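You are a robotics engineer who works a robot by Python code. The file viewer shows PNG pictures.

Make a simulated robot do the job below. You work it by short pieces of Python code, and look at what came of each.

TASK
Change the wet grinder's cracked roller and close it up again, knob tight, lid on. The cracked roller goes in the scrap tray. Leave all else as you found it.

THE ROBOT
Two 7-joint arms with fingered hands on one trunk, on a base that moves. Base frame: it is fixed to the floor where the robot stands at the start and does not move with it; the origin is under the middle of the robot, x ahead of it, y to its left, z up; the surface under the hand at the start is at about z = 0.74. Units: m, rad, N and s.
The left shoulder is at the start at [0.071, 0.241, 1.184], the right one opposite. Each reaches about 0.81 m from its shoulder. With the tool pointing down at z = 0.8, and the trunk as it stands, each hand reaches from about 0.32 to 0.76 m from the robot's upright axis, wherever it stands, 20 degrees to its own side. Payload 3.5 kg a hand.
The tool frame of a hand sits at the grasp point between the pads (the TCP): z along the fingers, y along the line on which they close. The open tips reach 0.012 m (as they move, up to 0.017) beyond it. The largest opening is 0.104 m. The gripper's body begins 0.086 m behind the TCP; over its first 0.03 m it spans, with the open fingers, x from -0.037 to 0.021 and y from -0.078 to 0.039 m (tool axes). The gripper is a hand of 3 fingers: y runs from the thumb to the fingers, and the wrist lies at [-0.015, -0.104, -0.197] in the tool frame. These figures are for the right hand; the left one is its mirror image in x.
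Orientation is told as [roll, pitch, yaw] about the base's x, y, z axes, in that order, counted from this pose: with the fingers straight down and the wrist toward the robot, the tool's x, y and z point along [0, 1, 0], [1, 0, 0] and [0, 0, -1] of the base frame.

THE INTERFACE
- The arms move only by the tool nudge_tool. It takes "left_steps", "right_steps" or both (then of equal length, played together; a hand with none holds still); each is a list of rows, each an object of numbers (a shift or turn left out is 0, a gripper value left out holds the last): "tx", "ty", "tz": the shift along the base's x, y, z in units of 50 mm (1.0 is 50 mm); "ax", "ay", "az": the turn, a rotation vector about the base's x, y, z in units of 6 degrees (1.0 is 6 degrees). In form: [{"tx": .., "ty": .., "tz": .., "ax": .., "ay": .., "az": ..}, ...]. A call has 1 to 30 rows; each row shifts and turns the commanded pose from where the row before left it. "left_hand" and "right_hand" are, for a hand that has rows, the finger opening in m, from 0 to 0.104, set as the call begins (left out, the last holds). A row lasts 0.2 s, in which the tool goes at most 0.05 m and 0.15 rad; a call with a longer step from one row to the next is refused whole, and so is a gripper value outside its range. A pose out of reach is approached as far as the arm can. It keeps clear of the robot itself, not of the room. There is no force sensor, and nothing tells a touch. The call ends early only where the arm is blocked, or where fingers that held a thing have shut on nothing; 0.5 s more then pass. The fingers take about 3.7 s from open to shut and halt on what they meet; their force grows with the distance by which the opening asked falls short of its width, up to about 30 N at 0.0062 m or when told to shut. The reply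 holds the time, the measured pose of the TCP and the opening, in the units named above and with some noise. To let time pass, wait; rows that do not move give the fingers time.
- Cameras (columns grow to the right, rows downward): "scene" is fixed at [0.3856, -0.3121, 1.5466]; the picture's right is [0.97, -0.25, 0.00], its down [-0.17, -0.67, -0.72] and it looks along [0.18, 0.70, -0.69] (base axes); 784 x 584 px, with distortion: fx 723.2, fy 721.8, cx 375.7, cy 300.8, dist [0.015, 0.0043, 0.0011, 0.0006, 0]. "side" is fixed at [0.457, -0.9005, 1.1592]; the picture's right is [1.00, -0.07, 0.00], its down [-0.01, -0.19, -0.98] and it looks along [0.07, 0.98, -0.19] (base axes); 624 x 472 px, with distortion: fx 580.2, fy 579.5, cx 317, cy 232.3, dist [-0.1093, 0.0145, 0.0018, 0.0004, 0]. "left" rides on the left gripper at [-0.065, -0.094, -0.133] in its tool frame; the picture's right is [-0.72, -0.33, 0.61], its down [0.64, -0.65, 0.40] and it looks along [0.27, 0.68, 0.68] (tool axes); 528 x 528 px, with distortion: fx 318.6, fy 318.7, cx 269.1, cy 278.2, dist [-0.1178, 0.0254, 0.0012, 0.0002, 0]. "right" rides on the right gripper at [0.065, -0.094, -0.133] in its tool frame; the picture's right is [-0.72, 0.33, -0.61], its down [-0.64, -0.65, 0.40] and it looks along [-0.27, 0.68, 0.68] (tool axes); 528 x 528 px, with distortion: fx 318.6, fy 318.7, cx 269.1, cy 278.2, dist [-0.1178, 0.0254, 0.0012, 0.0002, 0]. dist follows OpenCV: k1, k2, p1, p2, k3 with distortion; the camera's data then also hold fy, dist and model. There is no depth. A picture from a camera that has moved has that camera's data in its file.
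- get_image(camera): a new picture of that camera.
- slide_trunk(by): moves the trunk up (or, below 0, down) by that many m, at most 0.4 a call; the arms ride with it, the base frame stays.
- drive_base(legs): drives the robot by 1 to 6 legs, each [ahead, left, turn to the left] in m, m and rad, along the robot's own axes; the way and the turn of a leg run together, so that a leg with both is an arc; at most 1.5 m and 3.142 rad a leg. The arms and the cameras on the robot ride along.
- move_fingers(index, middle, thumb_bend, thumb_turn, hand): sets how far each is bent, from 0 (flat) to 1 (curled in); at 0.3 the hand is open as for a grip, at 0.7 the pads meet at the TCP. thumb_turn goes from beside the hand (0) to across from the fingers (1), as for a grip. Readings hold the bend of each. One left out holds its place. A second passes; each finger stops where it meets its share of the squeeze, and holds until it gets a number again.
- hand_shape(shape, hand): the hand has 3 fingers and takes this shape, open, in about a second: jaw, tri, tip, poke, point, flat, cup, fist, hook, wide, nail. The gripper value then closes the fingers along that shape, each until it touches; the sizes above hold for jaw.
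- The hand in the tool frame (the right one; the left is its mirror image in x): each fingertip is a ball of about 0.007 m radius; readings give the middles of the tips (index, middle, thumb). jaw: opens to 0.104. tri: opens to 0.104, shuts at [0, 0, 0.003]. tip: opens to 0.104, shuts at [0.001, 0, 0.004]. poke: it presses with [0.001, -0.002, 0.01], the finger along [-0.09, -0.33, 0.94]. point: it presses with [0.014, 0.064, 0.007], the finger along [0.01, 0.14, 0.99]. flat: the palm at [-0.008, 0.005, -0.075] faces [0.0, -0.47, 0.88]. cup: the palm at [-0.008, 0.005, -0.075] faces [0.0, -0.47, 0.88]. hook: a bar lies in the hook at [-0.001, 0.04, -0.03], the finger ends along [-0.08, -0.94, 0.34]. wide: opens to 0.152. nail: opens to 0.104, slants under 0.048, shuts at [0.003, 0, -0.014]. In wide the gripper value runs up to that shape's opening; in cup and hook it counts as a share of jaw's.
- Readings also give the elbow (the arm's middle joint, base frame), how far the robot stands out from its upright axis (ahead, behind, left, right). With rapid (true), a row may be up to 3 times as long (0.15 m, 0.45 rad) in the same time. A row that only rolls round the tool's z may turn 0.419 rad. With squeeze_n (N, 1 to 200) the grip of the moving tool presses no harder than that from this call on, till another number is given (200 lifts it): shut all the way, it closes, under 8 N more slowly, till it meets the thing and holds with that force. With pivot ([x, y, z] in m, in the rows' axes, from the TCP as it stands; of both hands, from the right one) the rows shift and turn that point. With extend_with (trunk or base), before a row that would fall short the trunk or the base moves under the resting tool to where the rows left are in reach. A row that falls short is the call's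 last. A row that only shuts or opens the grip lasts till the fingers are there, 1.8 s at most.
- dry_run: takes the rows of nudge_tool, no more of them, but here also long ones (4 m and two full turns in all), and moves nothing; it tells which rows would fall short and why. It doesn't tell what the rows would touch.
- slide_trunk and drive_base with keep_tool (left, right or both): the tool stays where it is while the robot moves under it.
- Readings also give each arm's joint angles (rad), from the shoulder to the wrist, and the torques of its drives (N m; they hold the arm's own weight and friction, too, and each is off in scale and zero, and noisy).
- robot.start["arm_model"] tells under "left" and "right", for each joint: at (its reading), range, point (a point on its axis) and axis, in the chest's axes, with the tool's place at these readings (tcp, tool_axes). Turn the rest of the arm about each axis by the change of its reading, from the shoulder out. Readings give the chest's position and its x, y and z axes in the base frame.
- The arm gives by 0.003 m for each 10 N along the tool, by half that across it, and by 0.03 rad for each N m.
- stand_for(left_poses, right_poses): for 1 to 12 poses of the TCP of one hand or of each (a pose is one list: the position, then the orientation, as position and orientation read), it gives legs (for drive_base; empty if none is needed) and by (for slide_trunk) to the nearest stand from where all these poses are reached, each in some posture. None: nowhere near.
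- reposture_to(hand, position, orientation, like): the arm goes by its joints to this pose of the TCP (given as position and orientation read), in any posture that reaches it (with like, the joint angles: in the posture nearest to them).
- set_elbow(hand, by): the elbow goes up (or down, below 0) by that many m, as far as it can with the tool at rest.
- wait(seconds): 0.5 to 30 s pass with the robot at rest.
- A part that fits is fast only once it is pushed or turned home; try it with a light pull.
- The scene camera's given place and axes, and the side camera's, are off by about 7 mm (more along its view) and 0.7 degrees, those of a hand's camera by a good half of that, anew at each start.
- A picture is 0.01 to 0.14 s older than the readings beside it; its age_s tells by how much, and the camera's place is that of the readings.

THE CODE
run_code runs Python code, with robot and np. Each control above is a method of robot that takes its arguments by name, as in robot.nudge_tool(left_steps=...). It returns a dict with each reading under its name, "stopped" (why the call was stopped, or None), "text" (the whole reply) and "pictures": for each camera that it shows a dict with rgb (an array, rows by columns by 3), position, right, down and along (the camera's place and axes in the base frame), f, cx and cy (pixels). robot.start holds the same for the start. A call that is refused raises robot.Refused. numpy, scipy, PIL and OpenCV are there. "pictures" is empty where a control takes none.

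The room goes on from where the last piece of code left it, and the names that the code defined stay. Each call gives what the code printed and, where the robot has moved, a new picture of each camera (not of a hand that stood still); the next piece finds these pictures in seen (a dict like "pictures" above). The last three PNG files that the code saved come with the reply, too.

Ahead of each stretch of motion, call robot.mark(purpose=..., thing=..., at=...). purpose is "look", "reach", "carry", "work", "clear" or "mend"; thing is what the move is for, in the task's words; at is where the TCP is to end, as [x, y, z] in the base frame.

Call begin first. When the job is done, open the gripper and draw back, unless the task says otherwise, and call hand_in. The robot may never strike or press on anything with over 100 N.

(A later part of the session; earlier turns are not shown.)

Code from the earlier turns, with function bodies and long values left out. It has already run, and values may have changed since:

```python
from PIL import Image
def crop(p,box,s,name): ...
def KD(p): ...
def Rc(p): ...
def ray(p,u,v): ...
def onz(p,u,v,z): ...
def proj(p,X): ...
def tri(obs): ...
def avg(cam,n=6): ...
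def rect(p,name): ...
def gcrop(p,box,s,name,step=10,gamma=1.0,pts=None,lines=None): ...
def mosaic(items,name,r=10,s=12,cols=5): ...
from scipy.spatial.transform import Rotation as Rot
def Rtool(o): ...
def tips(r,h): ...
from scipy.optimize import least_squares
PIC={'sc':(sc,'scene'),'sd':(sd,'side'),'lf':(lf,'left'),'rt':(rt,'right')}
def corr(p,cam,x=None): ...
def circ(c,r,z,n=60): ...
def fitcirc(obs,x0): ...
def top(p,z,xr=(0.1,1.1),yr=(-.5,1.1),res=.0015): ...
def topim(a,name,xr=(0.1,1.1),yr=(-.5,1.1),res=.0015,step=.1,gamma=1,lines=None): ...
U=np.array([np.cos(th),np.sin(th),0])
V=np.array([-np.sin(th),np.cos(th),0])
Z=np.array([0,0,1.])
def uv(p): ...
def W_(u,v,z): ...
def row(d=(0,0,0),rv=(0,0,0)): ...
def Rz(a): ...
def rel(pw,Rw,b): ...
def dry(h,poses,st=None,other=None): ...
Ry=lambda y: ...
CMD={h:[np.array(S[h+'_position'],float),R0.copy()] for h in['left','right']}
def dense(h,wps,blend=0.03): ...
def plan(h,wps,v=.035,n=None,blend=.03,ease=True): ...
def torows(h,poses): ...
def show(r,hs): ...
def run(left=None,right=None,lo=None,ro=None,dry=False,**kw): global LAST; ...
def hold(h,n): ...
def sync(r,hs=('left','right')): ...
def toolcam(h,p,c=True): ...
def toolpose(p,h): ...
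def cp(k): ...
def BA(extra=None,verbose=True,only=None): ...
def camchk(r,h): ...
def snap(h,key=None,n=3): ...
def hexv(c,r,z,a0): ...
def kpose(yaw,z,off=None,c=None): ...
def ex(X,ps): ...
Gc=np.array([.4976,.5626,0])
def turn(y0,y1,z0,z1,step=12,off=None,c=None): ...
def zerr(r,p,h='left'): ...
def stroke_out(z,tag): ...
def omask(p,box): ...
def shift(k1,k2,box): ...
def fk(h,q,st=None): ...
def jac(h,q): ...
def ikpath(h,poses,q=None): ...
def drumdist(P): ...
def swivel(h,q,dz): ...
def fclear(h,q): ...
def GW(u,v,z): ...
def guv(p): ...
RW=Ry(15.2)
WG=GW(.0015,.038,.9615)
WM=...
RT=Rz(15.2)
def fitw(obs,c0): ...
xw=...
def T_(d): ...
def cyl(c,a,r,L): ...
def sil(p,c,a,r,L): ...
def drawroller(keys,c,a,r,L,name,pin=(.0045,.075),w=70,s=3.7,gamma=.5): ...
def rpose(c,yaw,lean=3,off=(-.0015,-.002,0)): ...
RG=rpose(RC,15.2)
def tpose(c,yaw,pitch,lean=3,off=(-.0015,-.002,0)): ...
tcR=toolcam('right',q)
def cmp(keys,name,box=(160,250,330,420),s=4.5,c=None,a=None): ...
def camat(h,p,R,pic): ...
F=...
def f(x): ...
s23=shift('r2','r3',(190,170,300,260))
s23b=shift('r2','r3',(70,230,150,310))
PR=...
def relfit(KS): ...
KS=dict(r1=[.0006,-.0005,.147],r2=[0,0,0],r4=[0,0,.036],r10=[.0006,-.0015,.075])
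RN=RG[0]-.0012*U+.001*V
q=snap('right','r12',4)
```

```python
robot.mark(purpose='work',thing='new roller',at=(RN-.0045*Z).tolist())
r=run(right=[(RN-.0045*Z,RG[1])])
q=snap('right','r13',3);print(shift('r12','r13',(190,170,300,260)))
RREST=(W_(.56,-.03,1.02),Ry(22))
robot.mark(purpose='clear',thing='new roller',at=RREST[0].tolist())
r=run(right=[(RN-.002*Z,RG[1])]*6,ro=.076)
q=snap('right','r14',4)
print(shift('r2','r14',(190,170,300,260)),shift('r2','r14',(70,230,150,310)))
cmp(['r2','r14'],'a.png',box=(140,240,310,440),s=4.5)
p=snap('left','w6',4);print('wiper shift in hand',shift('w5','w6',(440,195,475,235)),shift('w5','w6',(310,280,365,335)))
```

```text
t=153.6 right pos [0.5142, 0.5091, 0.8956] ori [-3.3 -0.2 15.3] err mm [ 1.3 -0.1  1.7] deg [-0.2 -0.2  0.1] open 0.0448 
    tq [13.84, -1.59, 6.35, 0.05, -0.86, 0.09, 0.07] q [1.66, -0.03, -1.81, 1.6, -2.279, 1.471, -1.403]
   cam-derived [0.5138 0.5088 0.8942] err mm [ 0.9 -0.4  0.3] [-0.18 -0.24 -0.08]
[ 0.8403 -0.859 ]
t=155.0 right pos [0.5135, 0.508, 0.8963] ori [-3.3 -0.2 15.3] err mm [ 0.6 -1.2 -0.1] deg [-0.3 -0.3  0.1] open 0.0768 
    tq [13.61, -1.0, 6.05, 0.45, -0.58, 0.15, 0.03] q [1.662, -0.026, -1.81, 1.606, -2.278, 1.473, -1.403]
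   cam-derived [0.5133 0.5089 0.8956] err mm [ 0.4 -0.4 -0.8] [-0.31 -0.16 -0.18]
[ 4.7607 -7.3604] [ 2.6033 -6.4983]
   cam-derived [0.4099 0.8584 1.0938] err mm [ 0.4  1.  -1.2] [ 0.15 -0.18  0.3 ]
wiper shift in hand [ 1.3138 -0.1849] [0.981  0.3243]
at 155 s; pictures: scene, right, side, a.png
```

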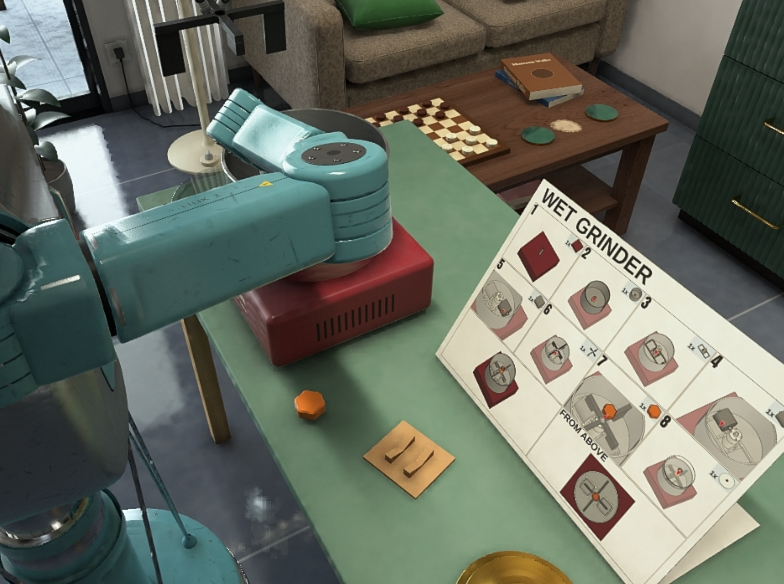

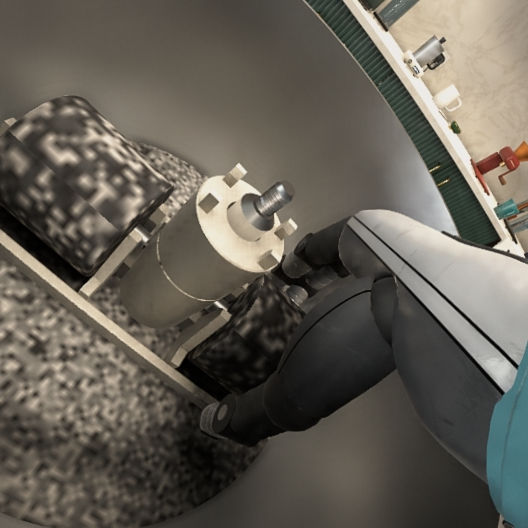

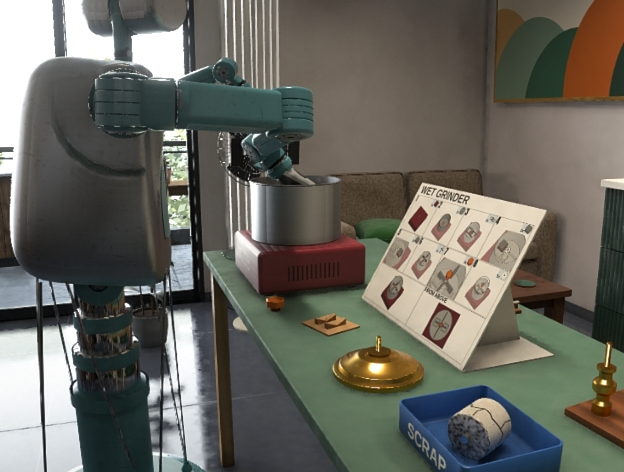

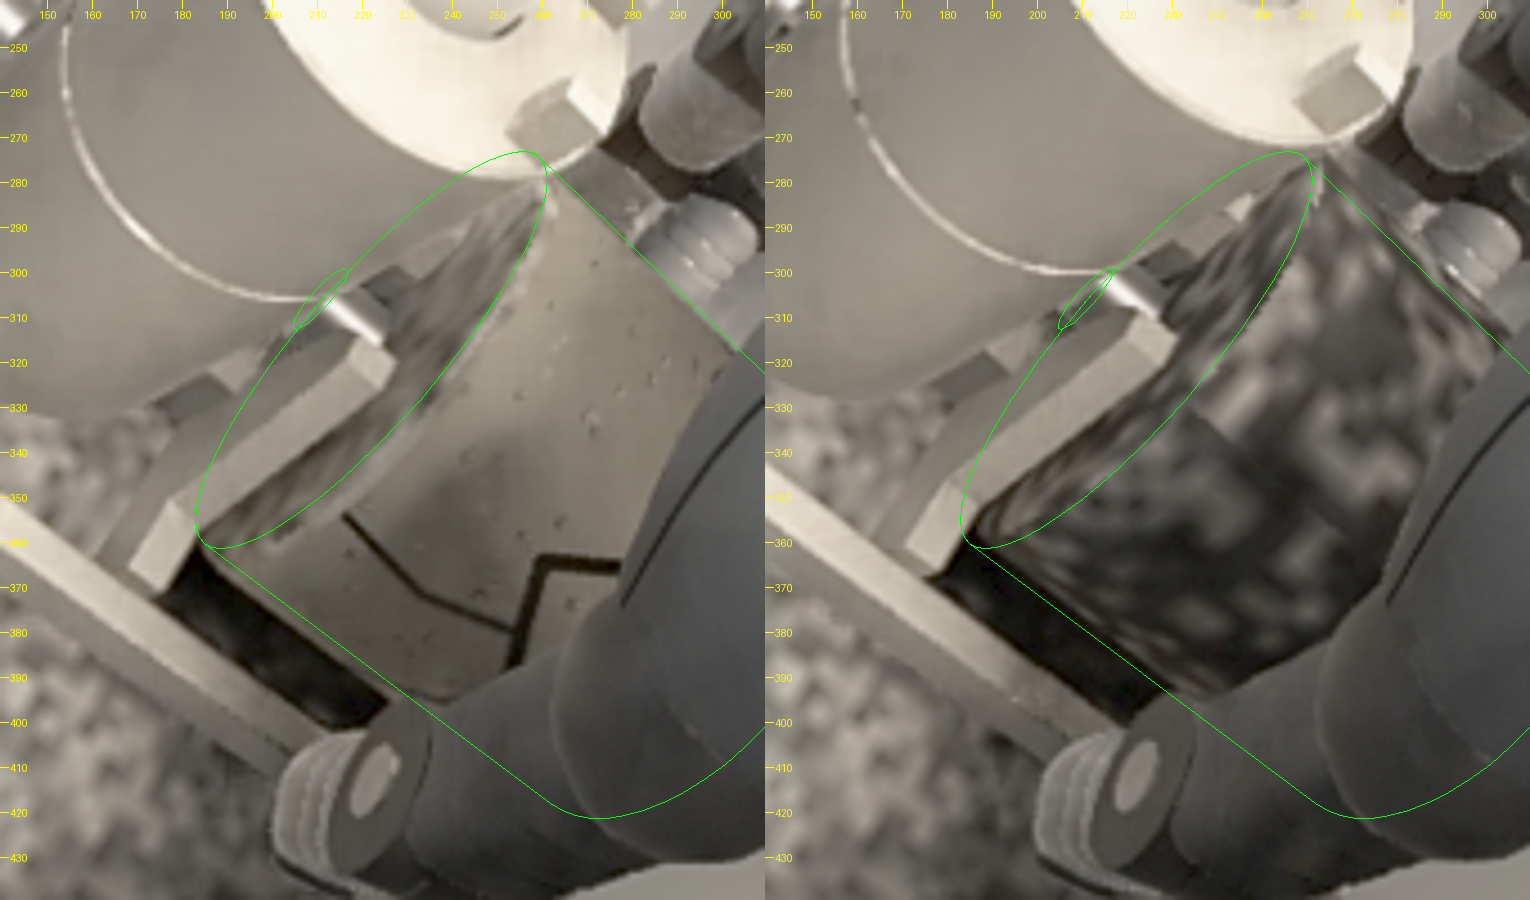

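```python
sR=cp('scR');k4=cp('k4')
KT=tri([(sR,310.3,402),(k4,276,350),(cp('sd'),274.3,298.8)]);print(KT,uv(KT[0]))
KC=KT[0].copy()
ims=[]
for l,w in[(sR,25),(k4,50)]:
    u,v=proj(l,KC)[0].astype(int)
    gcrop(l,(u-w,v-w,u+w,v+w),350/w,'/tmp/t.bmp',gamma=.7,lines=[proj(l,hexv(KC,.021,z,8+30)) for z in(KC[2],KC[2]-.015)]);ims.append(np.array(Image.open('/tmp/t.bmp')))
Image.fromarray(np.hstack(ims)).save('a.png')
def rk(c,yaw,z,off=(-.002,-.002,0)):
    R=Ry(yaw);return (np.r_[c[:2],z]-R@np.array(off),R)
for y in(68,8):
    ps=[(RN+.15*Z,RG[1]),(W_(.53,.19,1.05),Ry((y+15)/2)),rk(KC,y,.9),rk(KC,y,.763),rk(KC,y,.9),rk(KC,y,1.05),rk(Gc,80,1.05),rk(Gc,80,.993)]+[rk(Gc,a,.993) for a in range(70,-51,-10)]
    run(right=ps,dry=True)
ps=[(RN+.15*Z,RG[1]),(W_(.53,.19,1.05),Ry(40)),rk(KC,68,.9),rk(KC,68,.763),rk(KC,68,.9),rk(KC,68,1.05),rk(Gc,80,1.04)]+[rk(Gc,a,1.04) for a in range(85,131,5)]
run(right=ps,dry=True)
```

```text
(array([0.4423, 0.3045, 0.7671]), [0.0014, 0.0007, 0.0011]) [0.5067 0.1778]
21 rows: ['right hand would fall short: row 19, 20, 21 (row 19: joint 2 at its end (1 is at the shoulder); short by 0.001 m and 0.105 rad; no clear posture reaches the last pose from here; it does with the base 0.071 m ahead and 0.071 to the left; it does with the tool turned by [0.262, -0.017, 0.0] rad about ']
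21 rows: ['right hand would fall short: row 6, 19, 20, 21 (row 6: joint 4 at its end (1 is at the shoulder); short by 0.1 m and 0.0 rad; no clear posture reaches the last pose from here; it does with the base 0.071 m ahead and 0.071 to the left; it does with the tool turned by [0.262, -0.017, 0.0] rad about th']
17 rows: ['right hand would fall short: row 9, 10, 11, 12, 13, 14, 15, 16, 17 (row 9: joint 7 at its end (1 is at the shoulder); short by 0.0 m and 0.07 rad; another posture of the arm reaches the last pose; with extend_with the robot looks for a place from which the rows are in reach)']
at 155 s; pictures: scene, side, a.png
```

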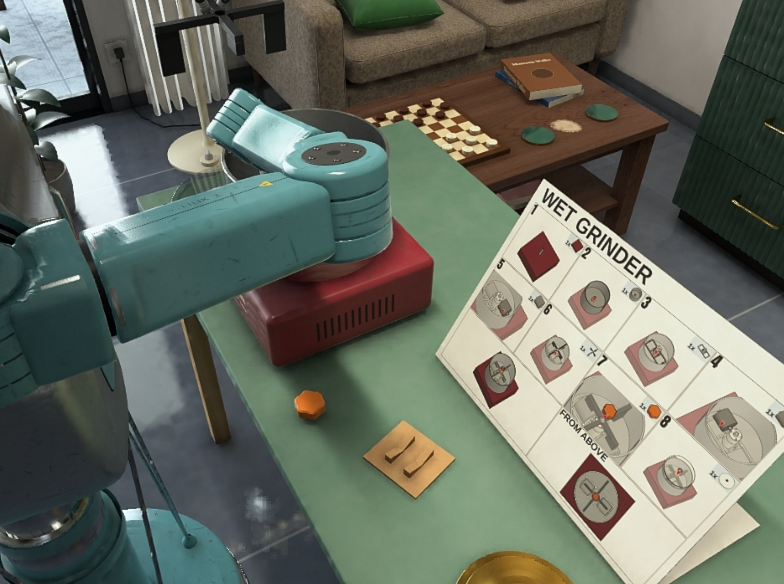

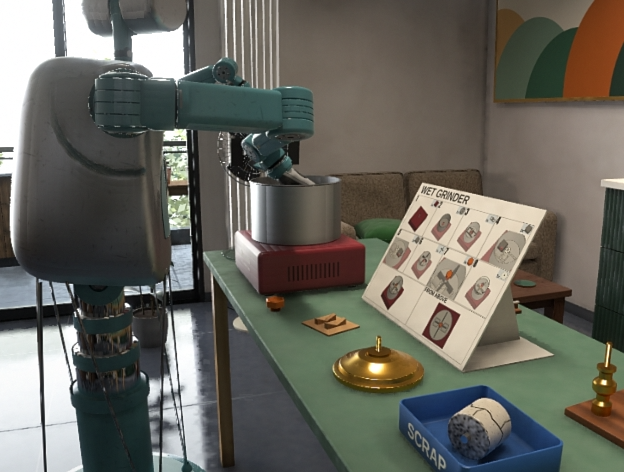

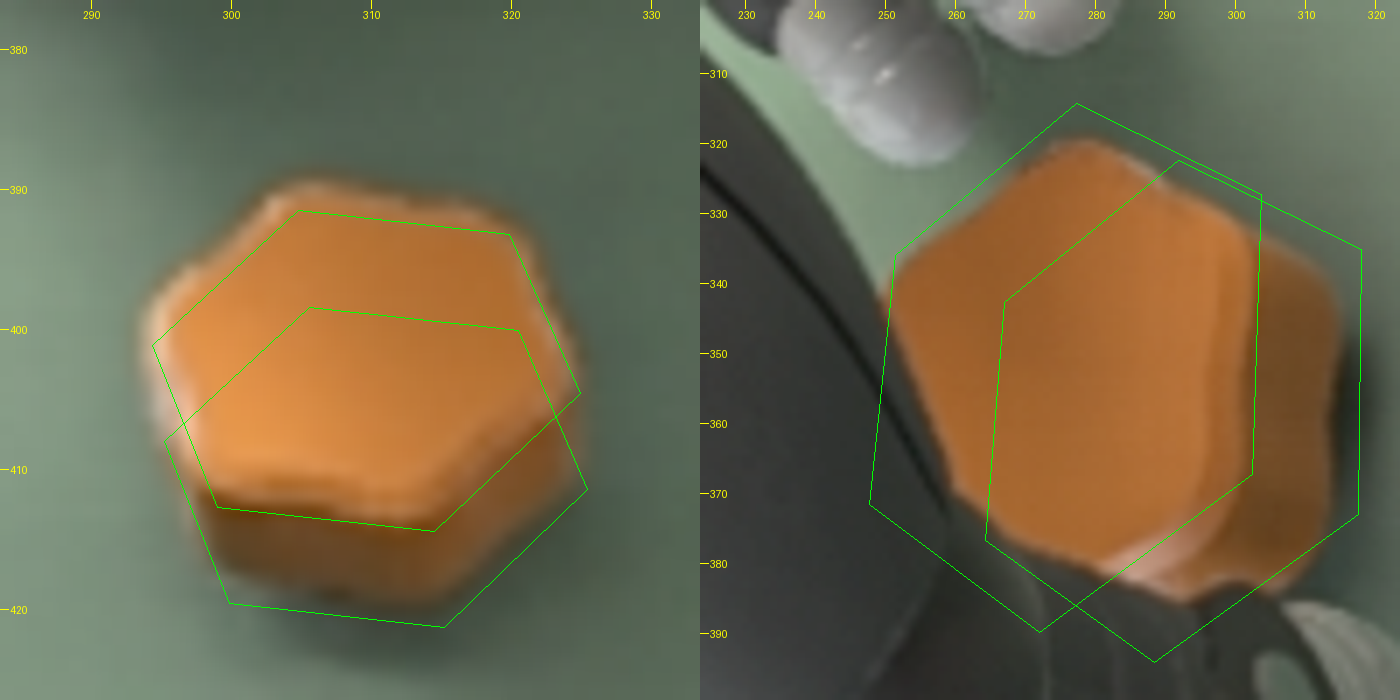

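```python
KC=np.array([.4415,.3055,.766])
def wpose(xw,hp,hR,z):
    Rc_=RT@Rot.from_rotvec(-xw[3:]).as_matrix()@RT.T
    return (GW(0,0,z)+Rc_@(hp-xw[:3]),Rc_@hR)
xw2=xw.copy();xw2[2]-=.0005;xw2[3]+=np.radians(.3);xw2[4]+=np.radians(.3)
WN=wpose(xw2,WG+.035*Z,RW,.964)
robot.mark(purpose='carry',thing='wiper',at=WN[0].tolist())
pr=plan('right',[(RN+.15*Z,RG[1]),(W_(.53,.19,1.05),Ry(40)),rk(KC,62,.9),rk(KC,68,.805)],n=20,blend=.035)
pl=hold('left',4)+plan('left',[(WN[0]+.137*Z,WN[1]),(WN[0]+.034*Z,WN[1])],n=16,blend=.02)
for a,b_ in zip(pl,pr): print(guv(a[0]),guv(b_[0]))
run(pl,pr,dry=True)
```

```text
[-0.0077  0.3075  1.095 ] [ 0.0008 -0.0555  0.9079]
[-0.0077  0.3075  1.095 ] [ 0.0008 -0.0555  0.9308]
[-0.0077  0.3075  1.095 ] [ 0.0008 -0.0555  0.9636]
[-0.0077  0.3075  1.095 ] [ 0.0008 -0.0555  0.9963]
[-0.0074  0.2983  1.0952] [-0.0001 -0.057   1.0274]
[-0.0068  0.2798  1.0957] [-0.0077 -0.0699  1.0452]
[-0.0059  0.2534  1.0963] [-0.0227 -0.0953  1.0488]
[-0.0051  0.227   1.097 ] [-0.0393 -0.1235  1.0491]
[-0.0042  0.2006  1.0976] [-0.056  -0.1517  1.0493]
[-0.0034  0.1743  1.0982] [-0.0726 -0.1799  1.0496]
[-0.0025  0.1479  1.0989] [-0.0884 -0.2062  1.0475]
[-0.0016  0.1215  1.0995] [-0.0994 -0.2213  1.0315]
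[-0.0008  0.0951  1.1002] [-0.1054 -0.2251  1.0018]
[0.0001 0.0687 1.1008] [-0.1106 -0.2268  0.9695]
[0.0008 0.0455 1.0982] [-0.1157 -0.2286  0.9372]
[0.0011 0.0383 1.0791] [-0.1199 -0.23    0.9048]
[0.0011 0.0383 1.0527] [-0.1217 -0.2306  0.8722]
[0.0011 0.0383 1.0263] [-0.1218 -0.2306  0.8394]
[0.0011 0.0383 1.0078] [-0.1219 -0.2306  0.8165]
[0.0011 0.0383 0.9986] [-0.1219 -0.2306  0.805 ]
20 rows: ['every row is in reach']
at 155 s; pictures: scene, side
```

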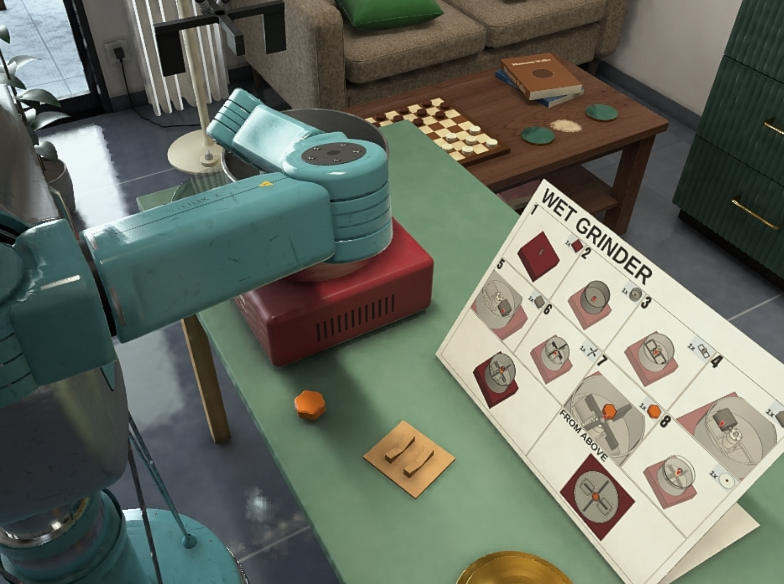

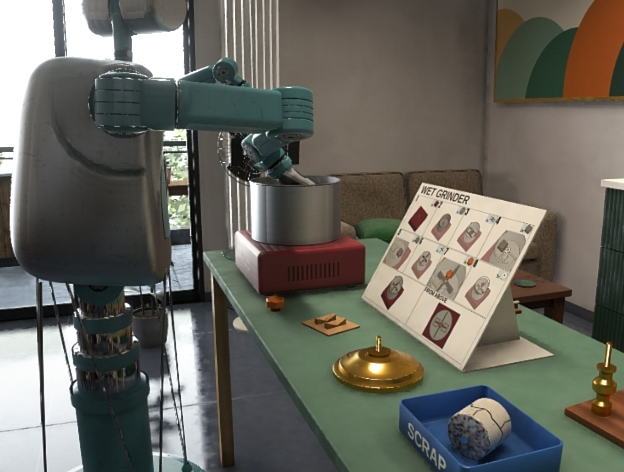

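```python
r=run(pl,pr)
p=snap('left','w7',5);q=snap('right','rk1',4);s_=snap('scene',None,5);l=cp('w7')
WL0=[[GW(*WM[k][:2],0) for k in['wFL','wFR','wNR','wNL','wFL']],[GW(*WM[k][:2],0) for k in['wRF','wRN','wLN','wLF','wRF']],circ(Gc,.009,0)]
gcrop(p,(200,170,528,528),3.5,'a.png',gamma=.55,lines=[proj(l,np.array(L)+.998*Z) for L in WL0])
gcrop(s_,(220,100,390,210),7,'b.png',gamma=.5,lines=[proj(cp('sc'),np.array(L)+.998*Z) for L in WL0])
l=cp('rk1');gcrop(q,(130,280,290,440),5,'c.png',gamma=.7,lines=[proj(l,hexv(KC,.021,z,8+30)) for z in(KC[2],KC[2]-.015)])
```

```text
t=159.4 left pos [0.4885, 0.6008, 0.9974] ori [-2.6 -0.6 16.1] err mm [-0.1  1.  -1.2] deg [-0.  -0.1 -0.1] open 0.004 
    tq [10.93, 1.44, 5.62, -0.53, -0.56, 0.11, 0.03] q [1.758, 0.874, -1.588, 2.22, 0.962, -1.405, 1.433]
t=159.4 right pos [0.4399, 0.3066, 0.805] ori [-0.1  0.  68.1] err mm [-0.5 -1.5  0. ] deg [-0.  -0.1  0.1] open 0.077 
    tq [9.12, 0.41, 4.87, 3.16, -0.33, -0.4, 0.01] q [1.304, 0.887, -1.847, 2.246, -2.634, 0.787, -2.335]
   cam-derived [0.488  0.5998 0.9972] err mm [-0.6 -0.  -1.3] [ 0.06 -0.09  0.05]
   cam-derived [0.4397 0.3064 0.8033] err mm [-0.7 -1.7 -1.7] [-0.11 -0.11  0.05]
at 159 s; pictures: scene, right, left, side, a.png, b.png, c.png
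```

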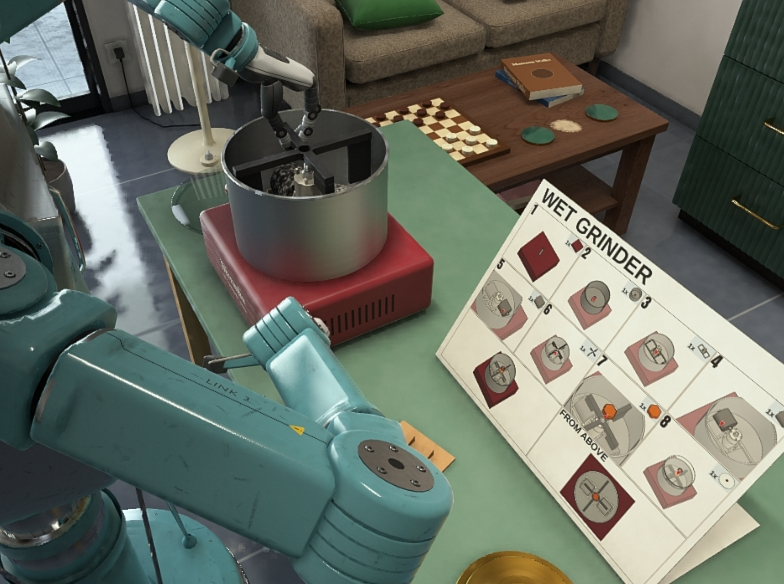

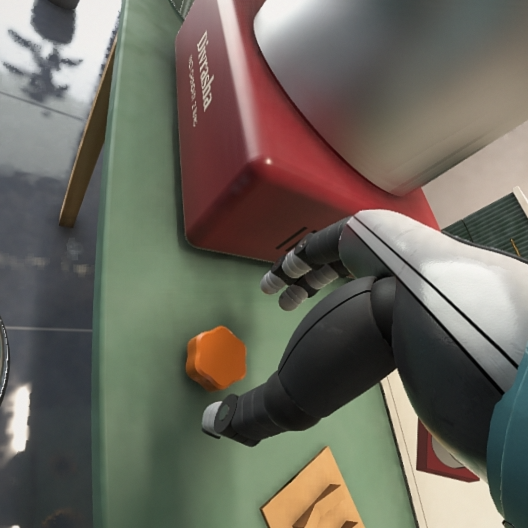

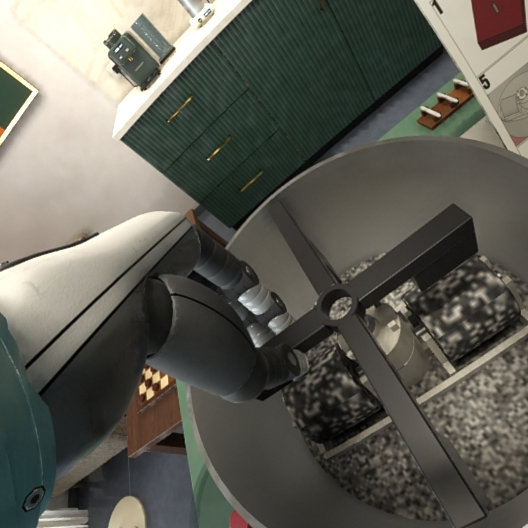

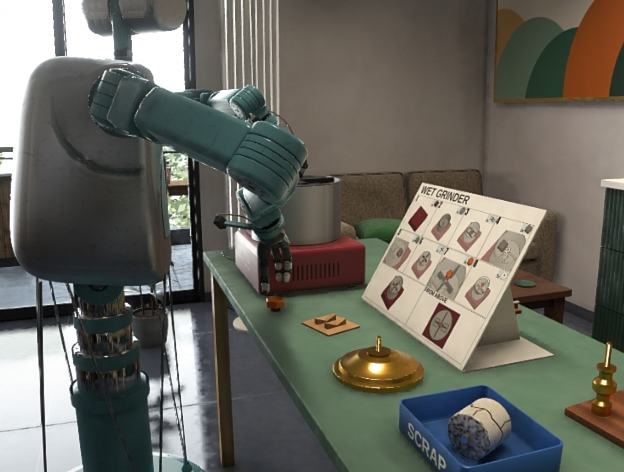

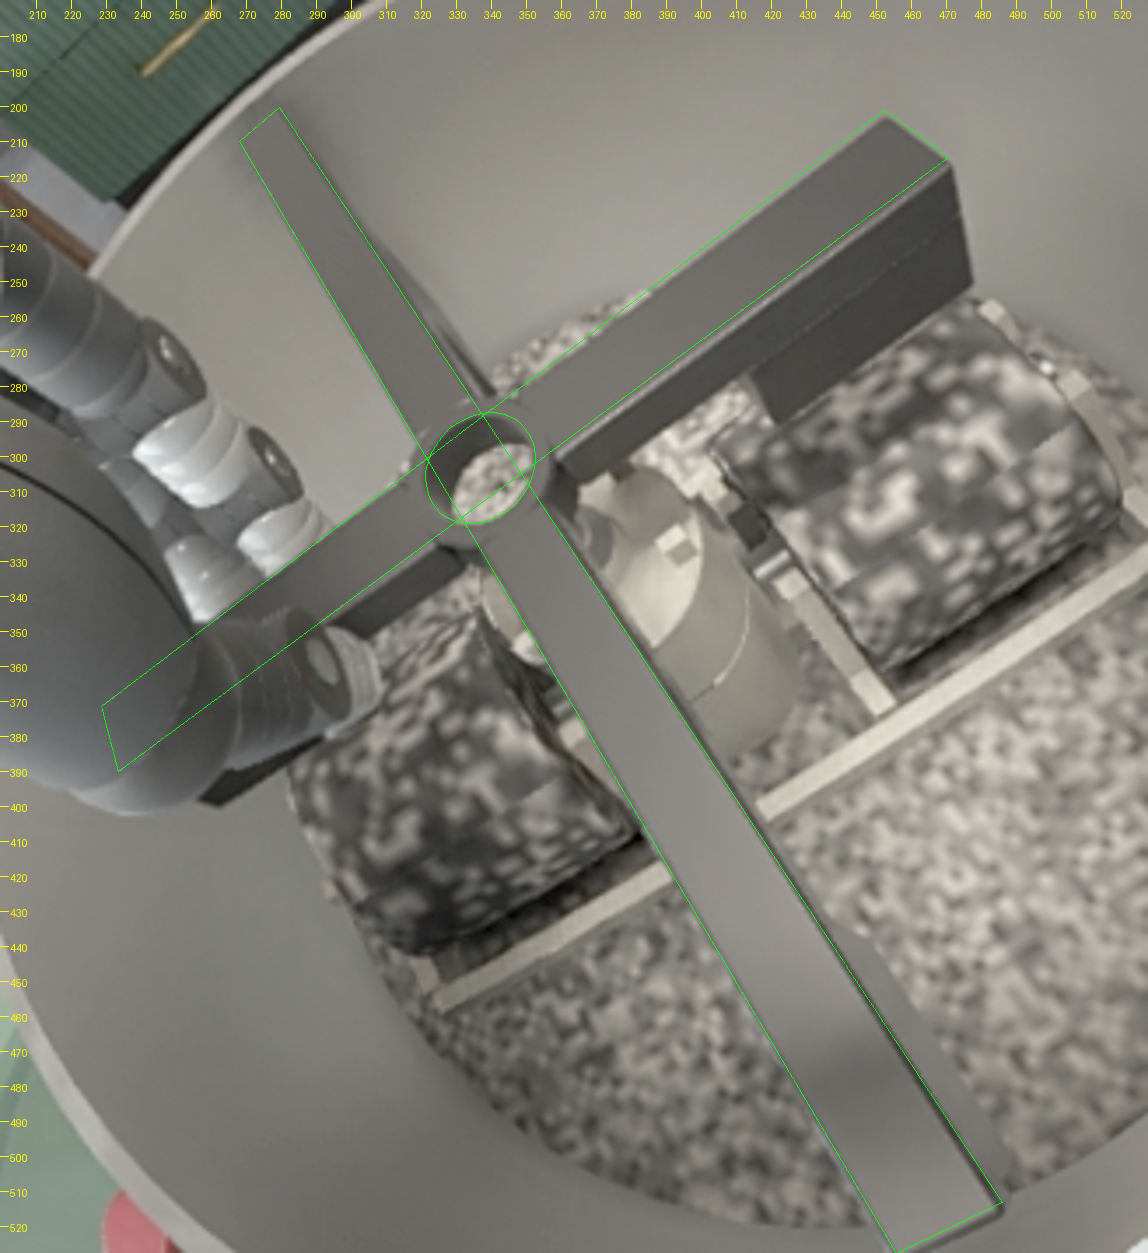

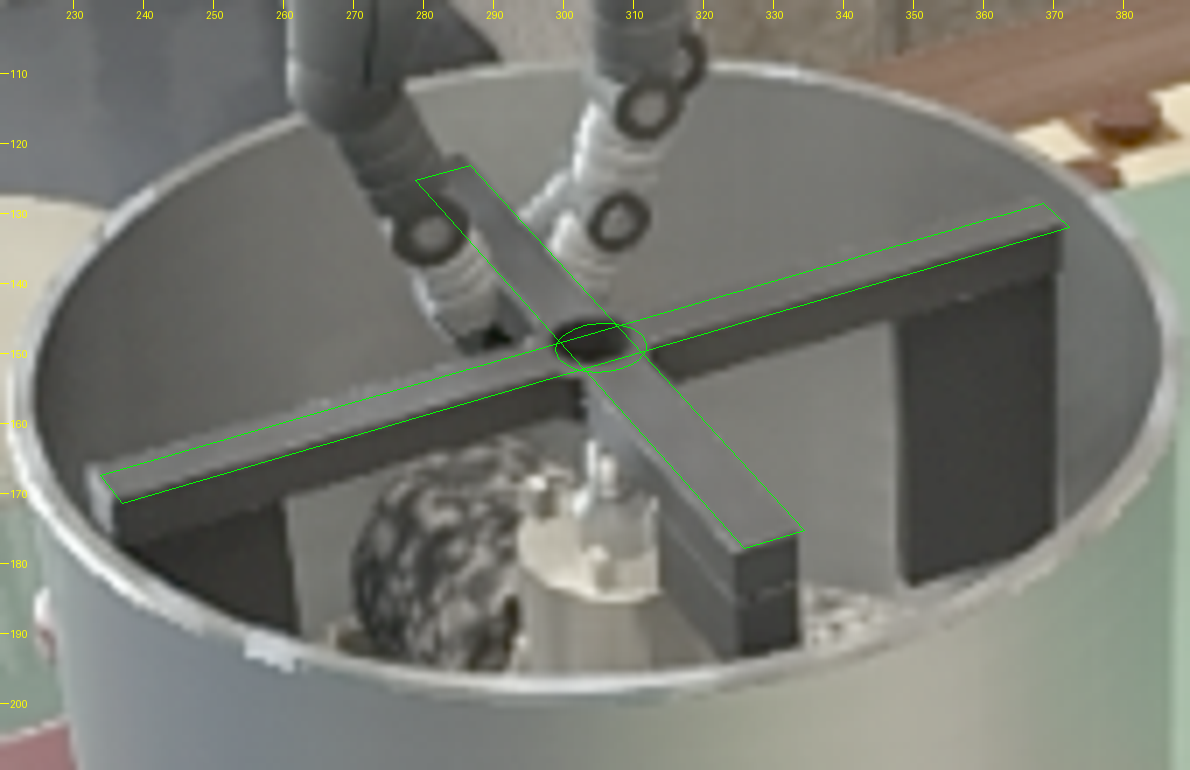

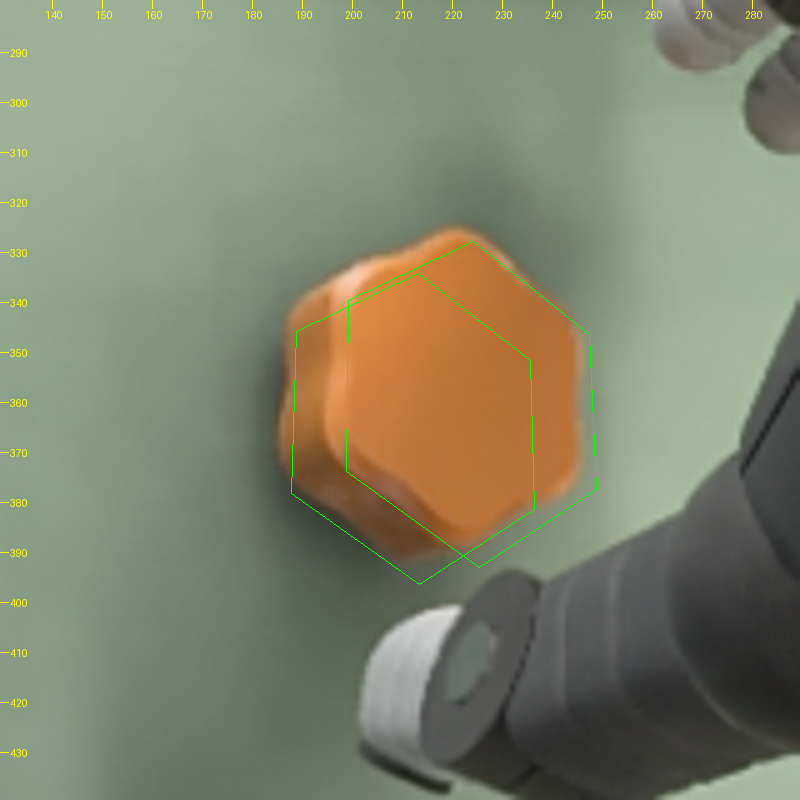

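```python
WN=(WN[0]+.001*U-.0007*V,WN[1])
r=run([(WN[0]+z*Z,WN[1]) for z in(.029,.021,.014,.008,.003,-.0005)]);print(r['left_fingertips'])
p=snap('left','w8',4);s_=snap('scene',None,5);l=cp('w8')
gcrop(p,(200,170,528,528),3.5,'a.png',gamma=.55,lines=[proj(l,np.array(L)+.964*Z) for L in WL0])
gcrop(np.vstack([PIC['scW'][0]['rgb'][135:205,240:385],s_['rgb'][135:205,240:385]]),(0,0,145,140),8,'b.png',gamma=.5)
```

```text
t=161.0 left pos [0.4911, 0.599, 0.9632] ori [-2.8 -0.6 16.1] err mm [ 1.4 -0.4 -0.9] deg [-0.2 -0.2 -0.1] open 0.004 
    tq [10.69, 1.08, 5.13, 0.65, -0.52, -0.08, 0.09] q [1.679, 0.867, -1.623, 2.21, 0.859, -1.368, 1.463]
[[-0.0059, 0.0092, 0.0043], [0.011, 0.0098, 0.0043], [0.0014, -0.0134, 0.0033]]
   cam-derived [0.4893 0.6008 0.9644] err mm [-0.4  1.3  0.3] [-0.03 -0.08  0.12]
at 161 s; pictures: scene, left, side, a.png, b.png
```

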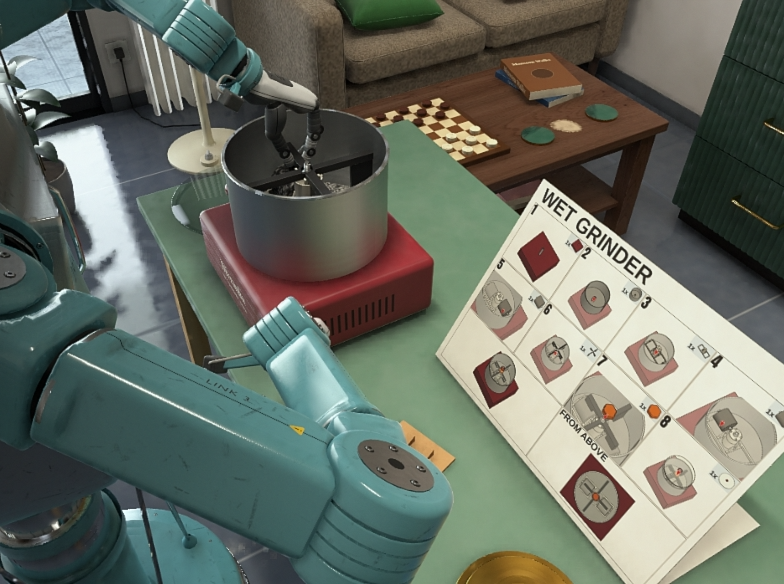

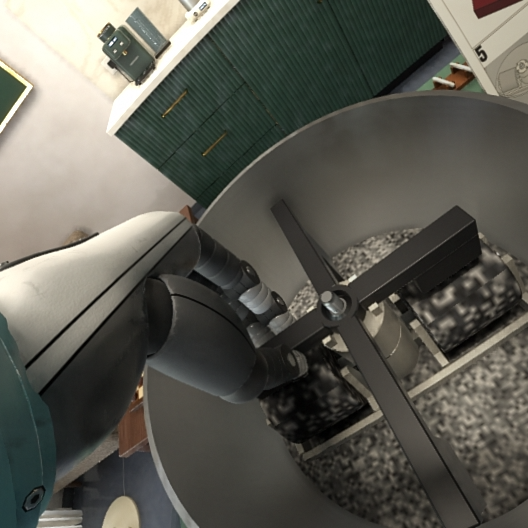

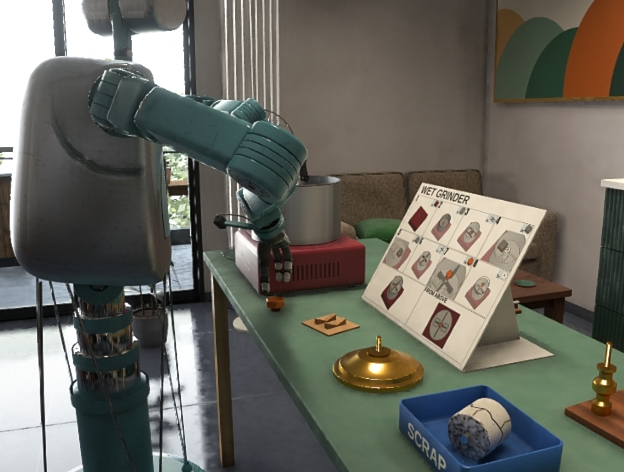

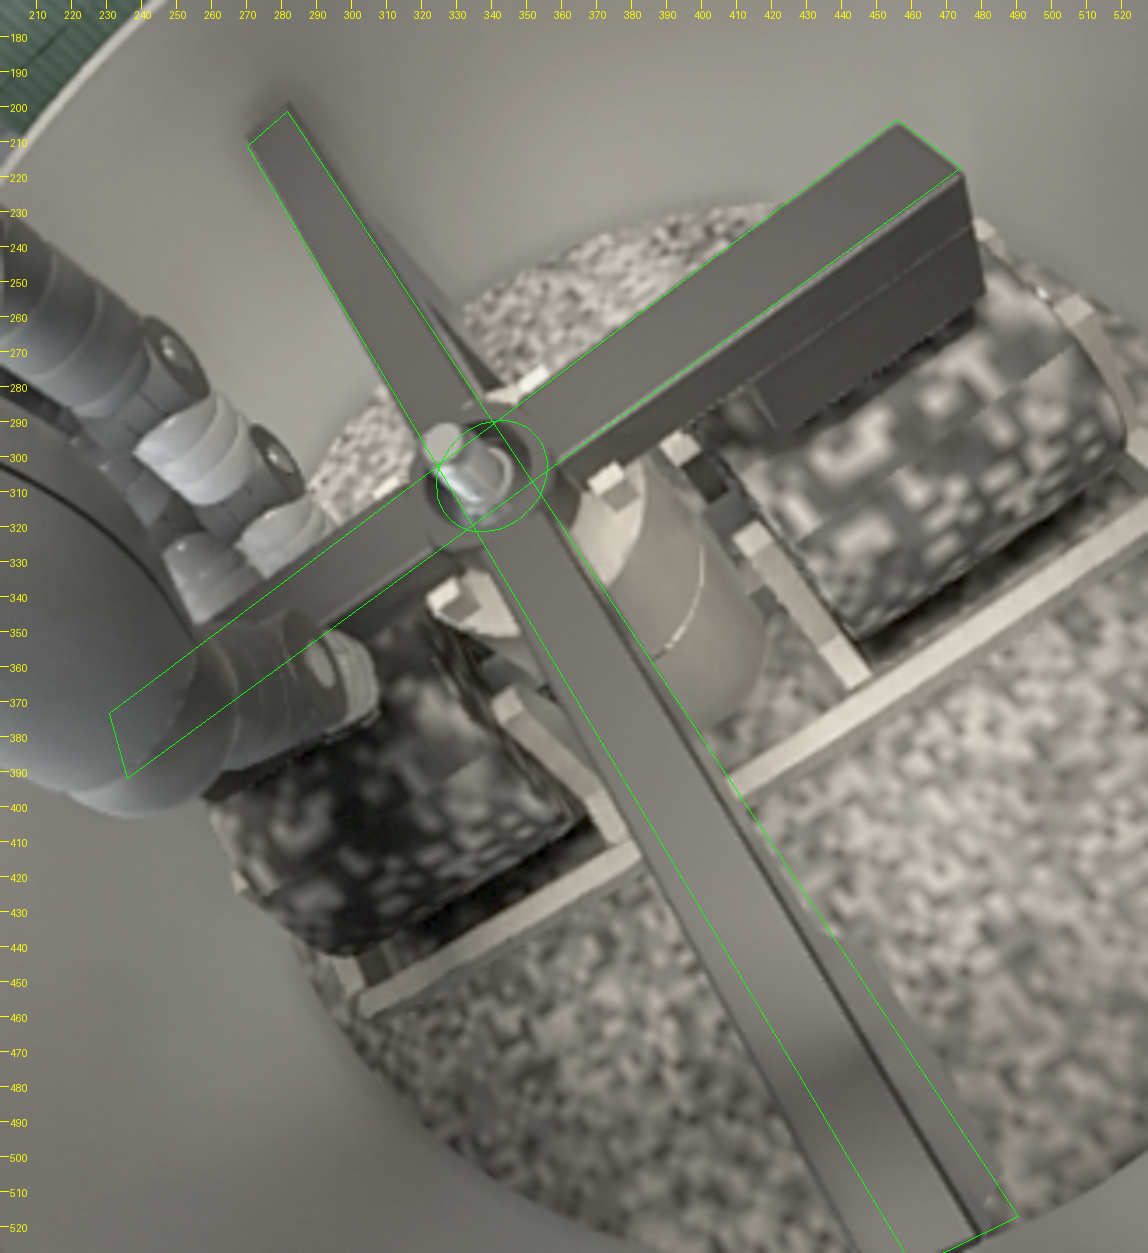

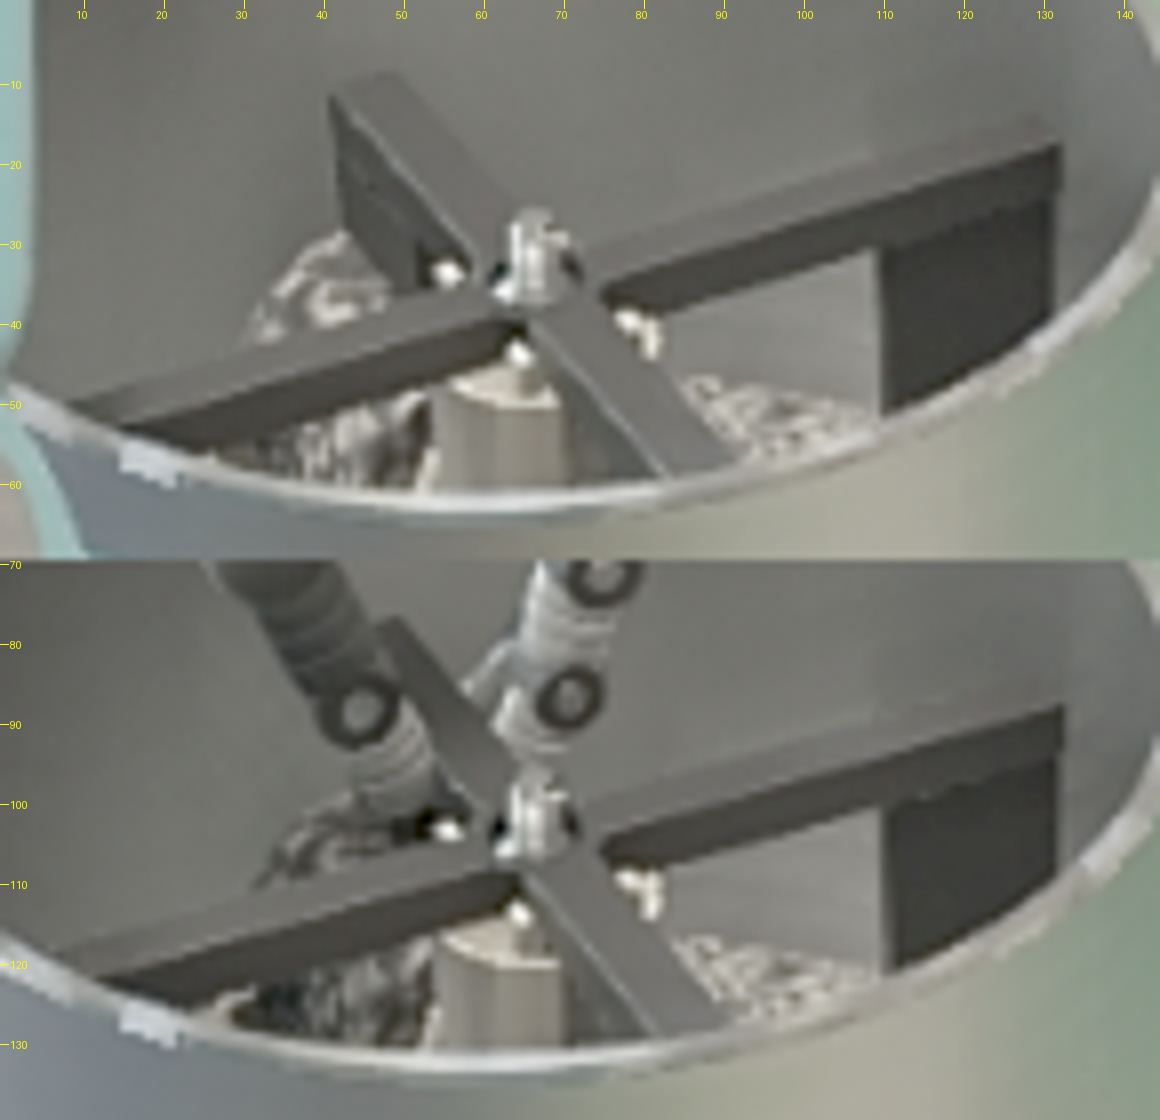

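```python
l=cp('rk1');u,v=proj(l,KC)[0];k_=onz(l,u-2.5,v-4,.766);print(k_-KC)
hp=toolpose(PIC['rk1'][0],'right')[0];hm=(hp+np.array([0.4399,0.3066,0.805]))/2
l2_=dict(l);l2_['position']=l['position']+hm-hp;k2_=onz(l2_,u-2.5,v-4,.766);print(k2_-KC)
CMD['right'][0]=CMD['right'][0]+np.array([-.0003,-.0013,-.0007])
KC2=(2*k2_+KC)/3
robot.mark(purpose='work',thing='wiper',at=(WN[0]-.003*Z).tolist())
KGr=rk(KC2,68,.7625)
r=run([(WN[0]-z*Z,WN[1]) for z in(.0015,.0025,.003,.003)],plan('right',[KGr],n=4),ro=.062)
s_=snap('scene',None,3);q=snap('right','rk2',3)
robot.mark(purpose='reach',thing='knob',at=KGr[0].tolist())
gcrop(np.vstack([PIC['scW'][0]['rgb'][135:205,240:385],s_['rgb'][135:205,240:385]]),(0,0,145,140),8,'b.png',gamma=.5)
hx=[np.c_[-.002+.021*np.cos(np.radians(60*np.arange(7))),-.002+.021*np.sin(np.radians(60*np.arange(7))),np.full(7,z)] for z in(-.0035,.0115)]
gcrop(q,(180,270,340,430),5,'c.png',gamma=.7,lines=[proj(tcR,h) for h in hx])
```

```text
[-0.0021  0.0021  0.    ]
[-0.0015  0.0025  0.    ]
t=162.1 left pos [0.4908, 0.5995, 0.9614] ori [-2.6 -0.6 16.2] err mm [ 1.1  0.1 -0.2] deg [-0.  -0.1  0. ] open 0.004 
    tq [10.97, 1.38, 5.04, 0.61, -0.42, 0.05, 0.05] q [1.676, 0.867, -1.625, 2.211, 0.853, -1.367, 1.464]
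t=162.1 right pos [0.4413, 0.311, 0.7634] ori [-0.1  0.  68. ] err mm [1.9 1.2 0.9] deg [-0.  -0.1  0. ] open 0.0606 
    tq [8.95, 0.32, 4.73, 3.16, -0.25, -0.41, 0.03] q [1.203, 0.84, -1.85, 2.135, -2.735, 0.728, -2.318]
   cam-derived [0.4406 0.31   0.7629] err mm [1.2 0.2 0.4] [-0.12 -0.09 -0.09]
at 162 s; pictures: scene, right, side, b.png, c.png
```

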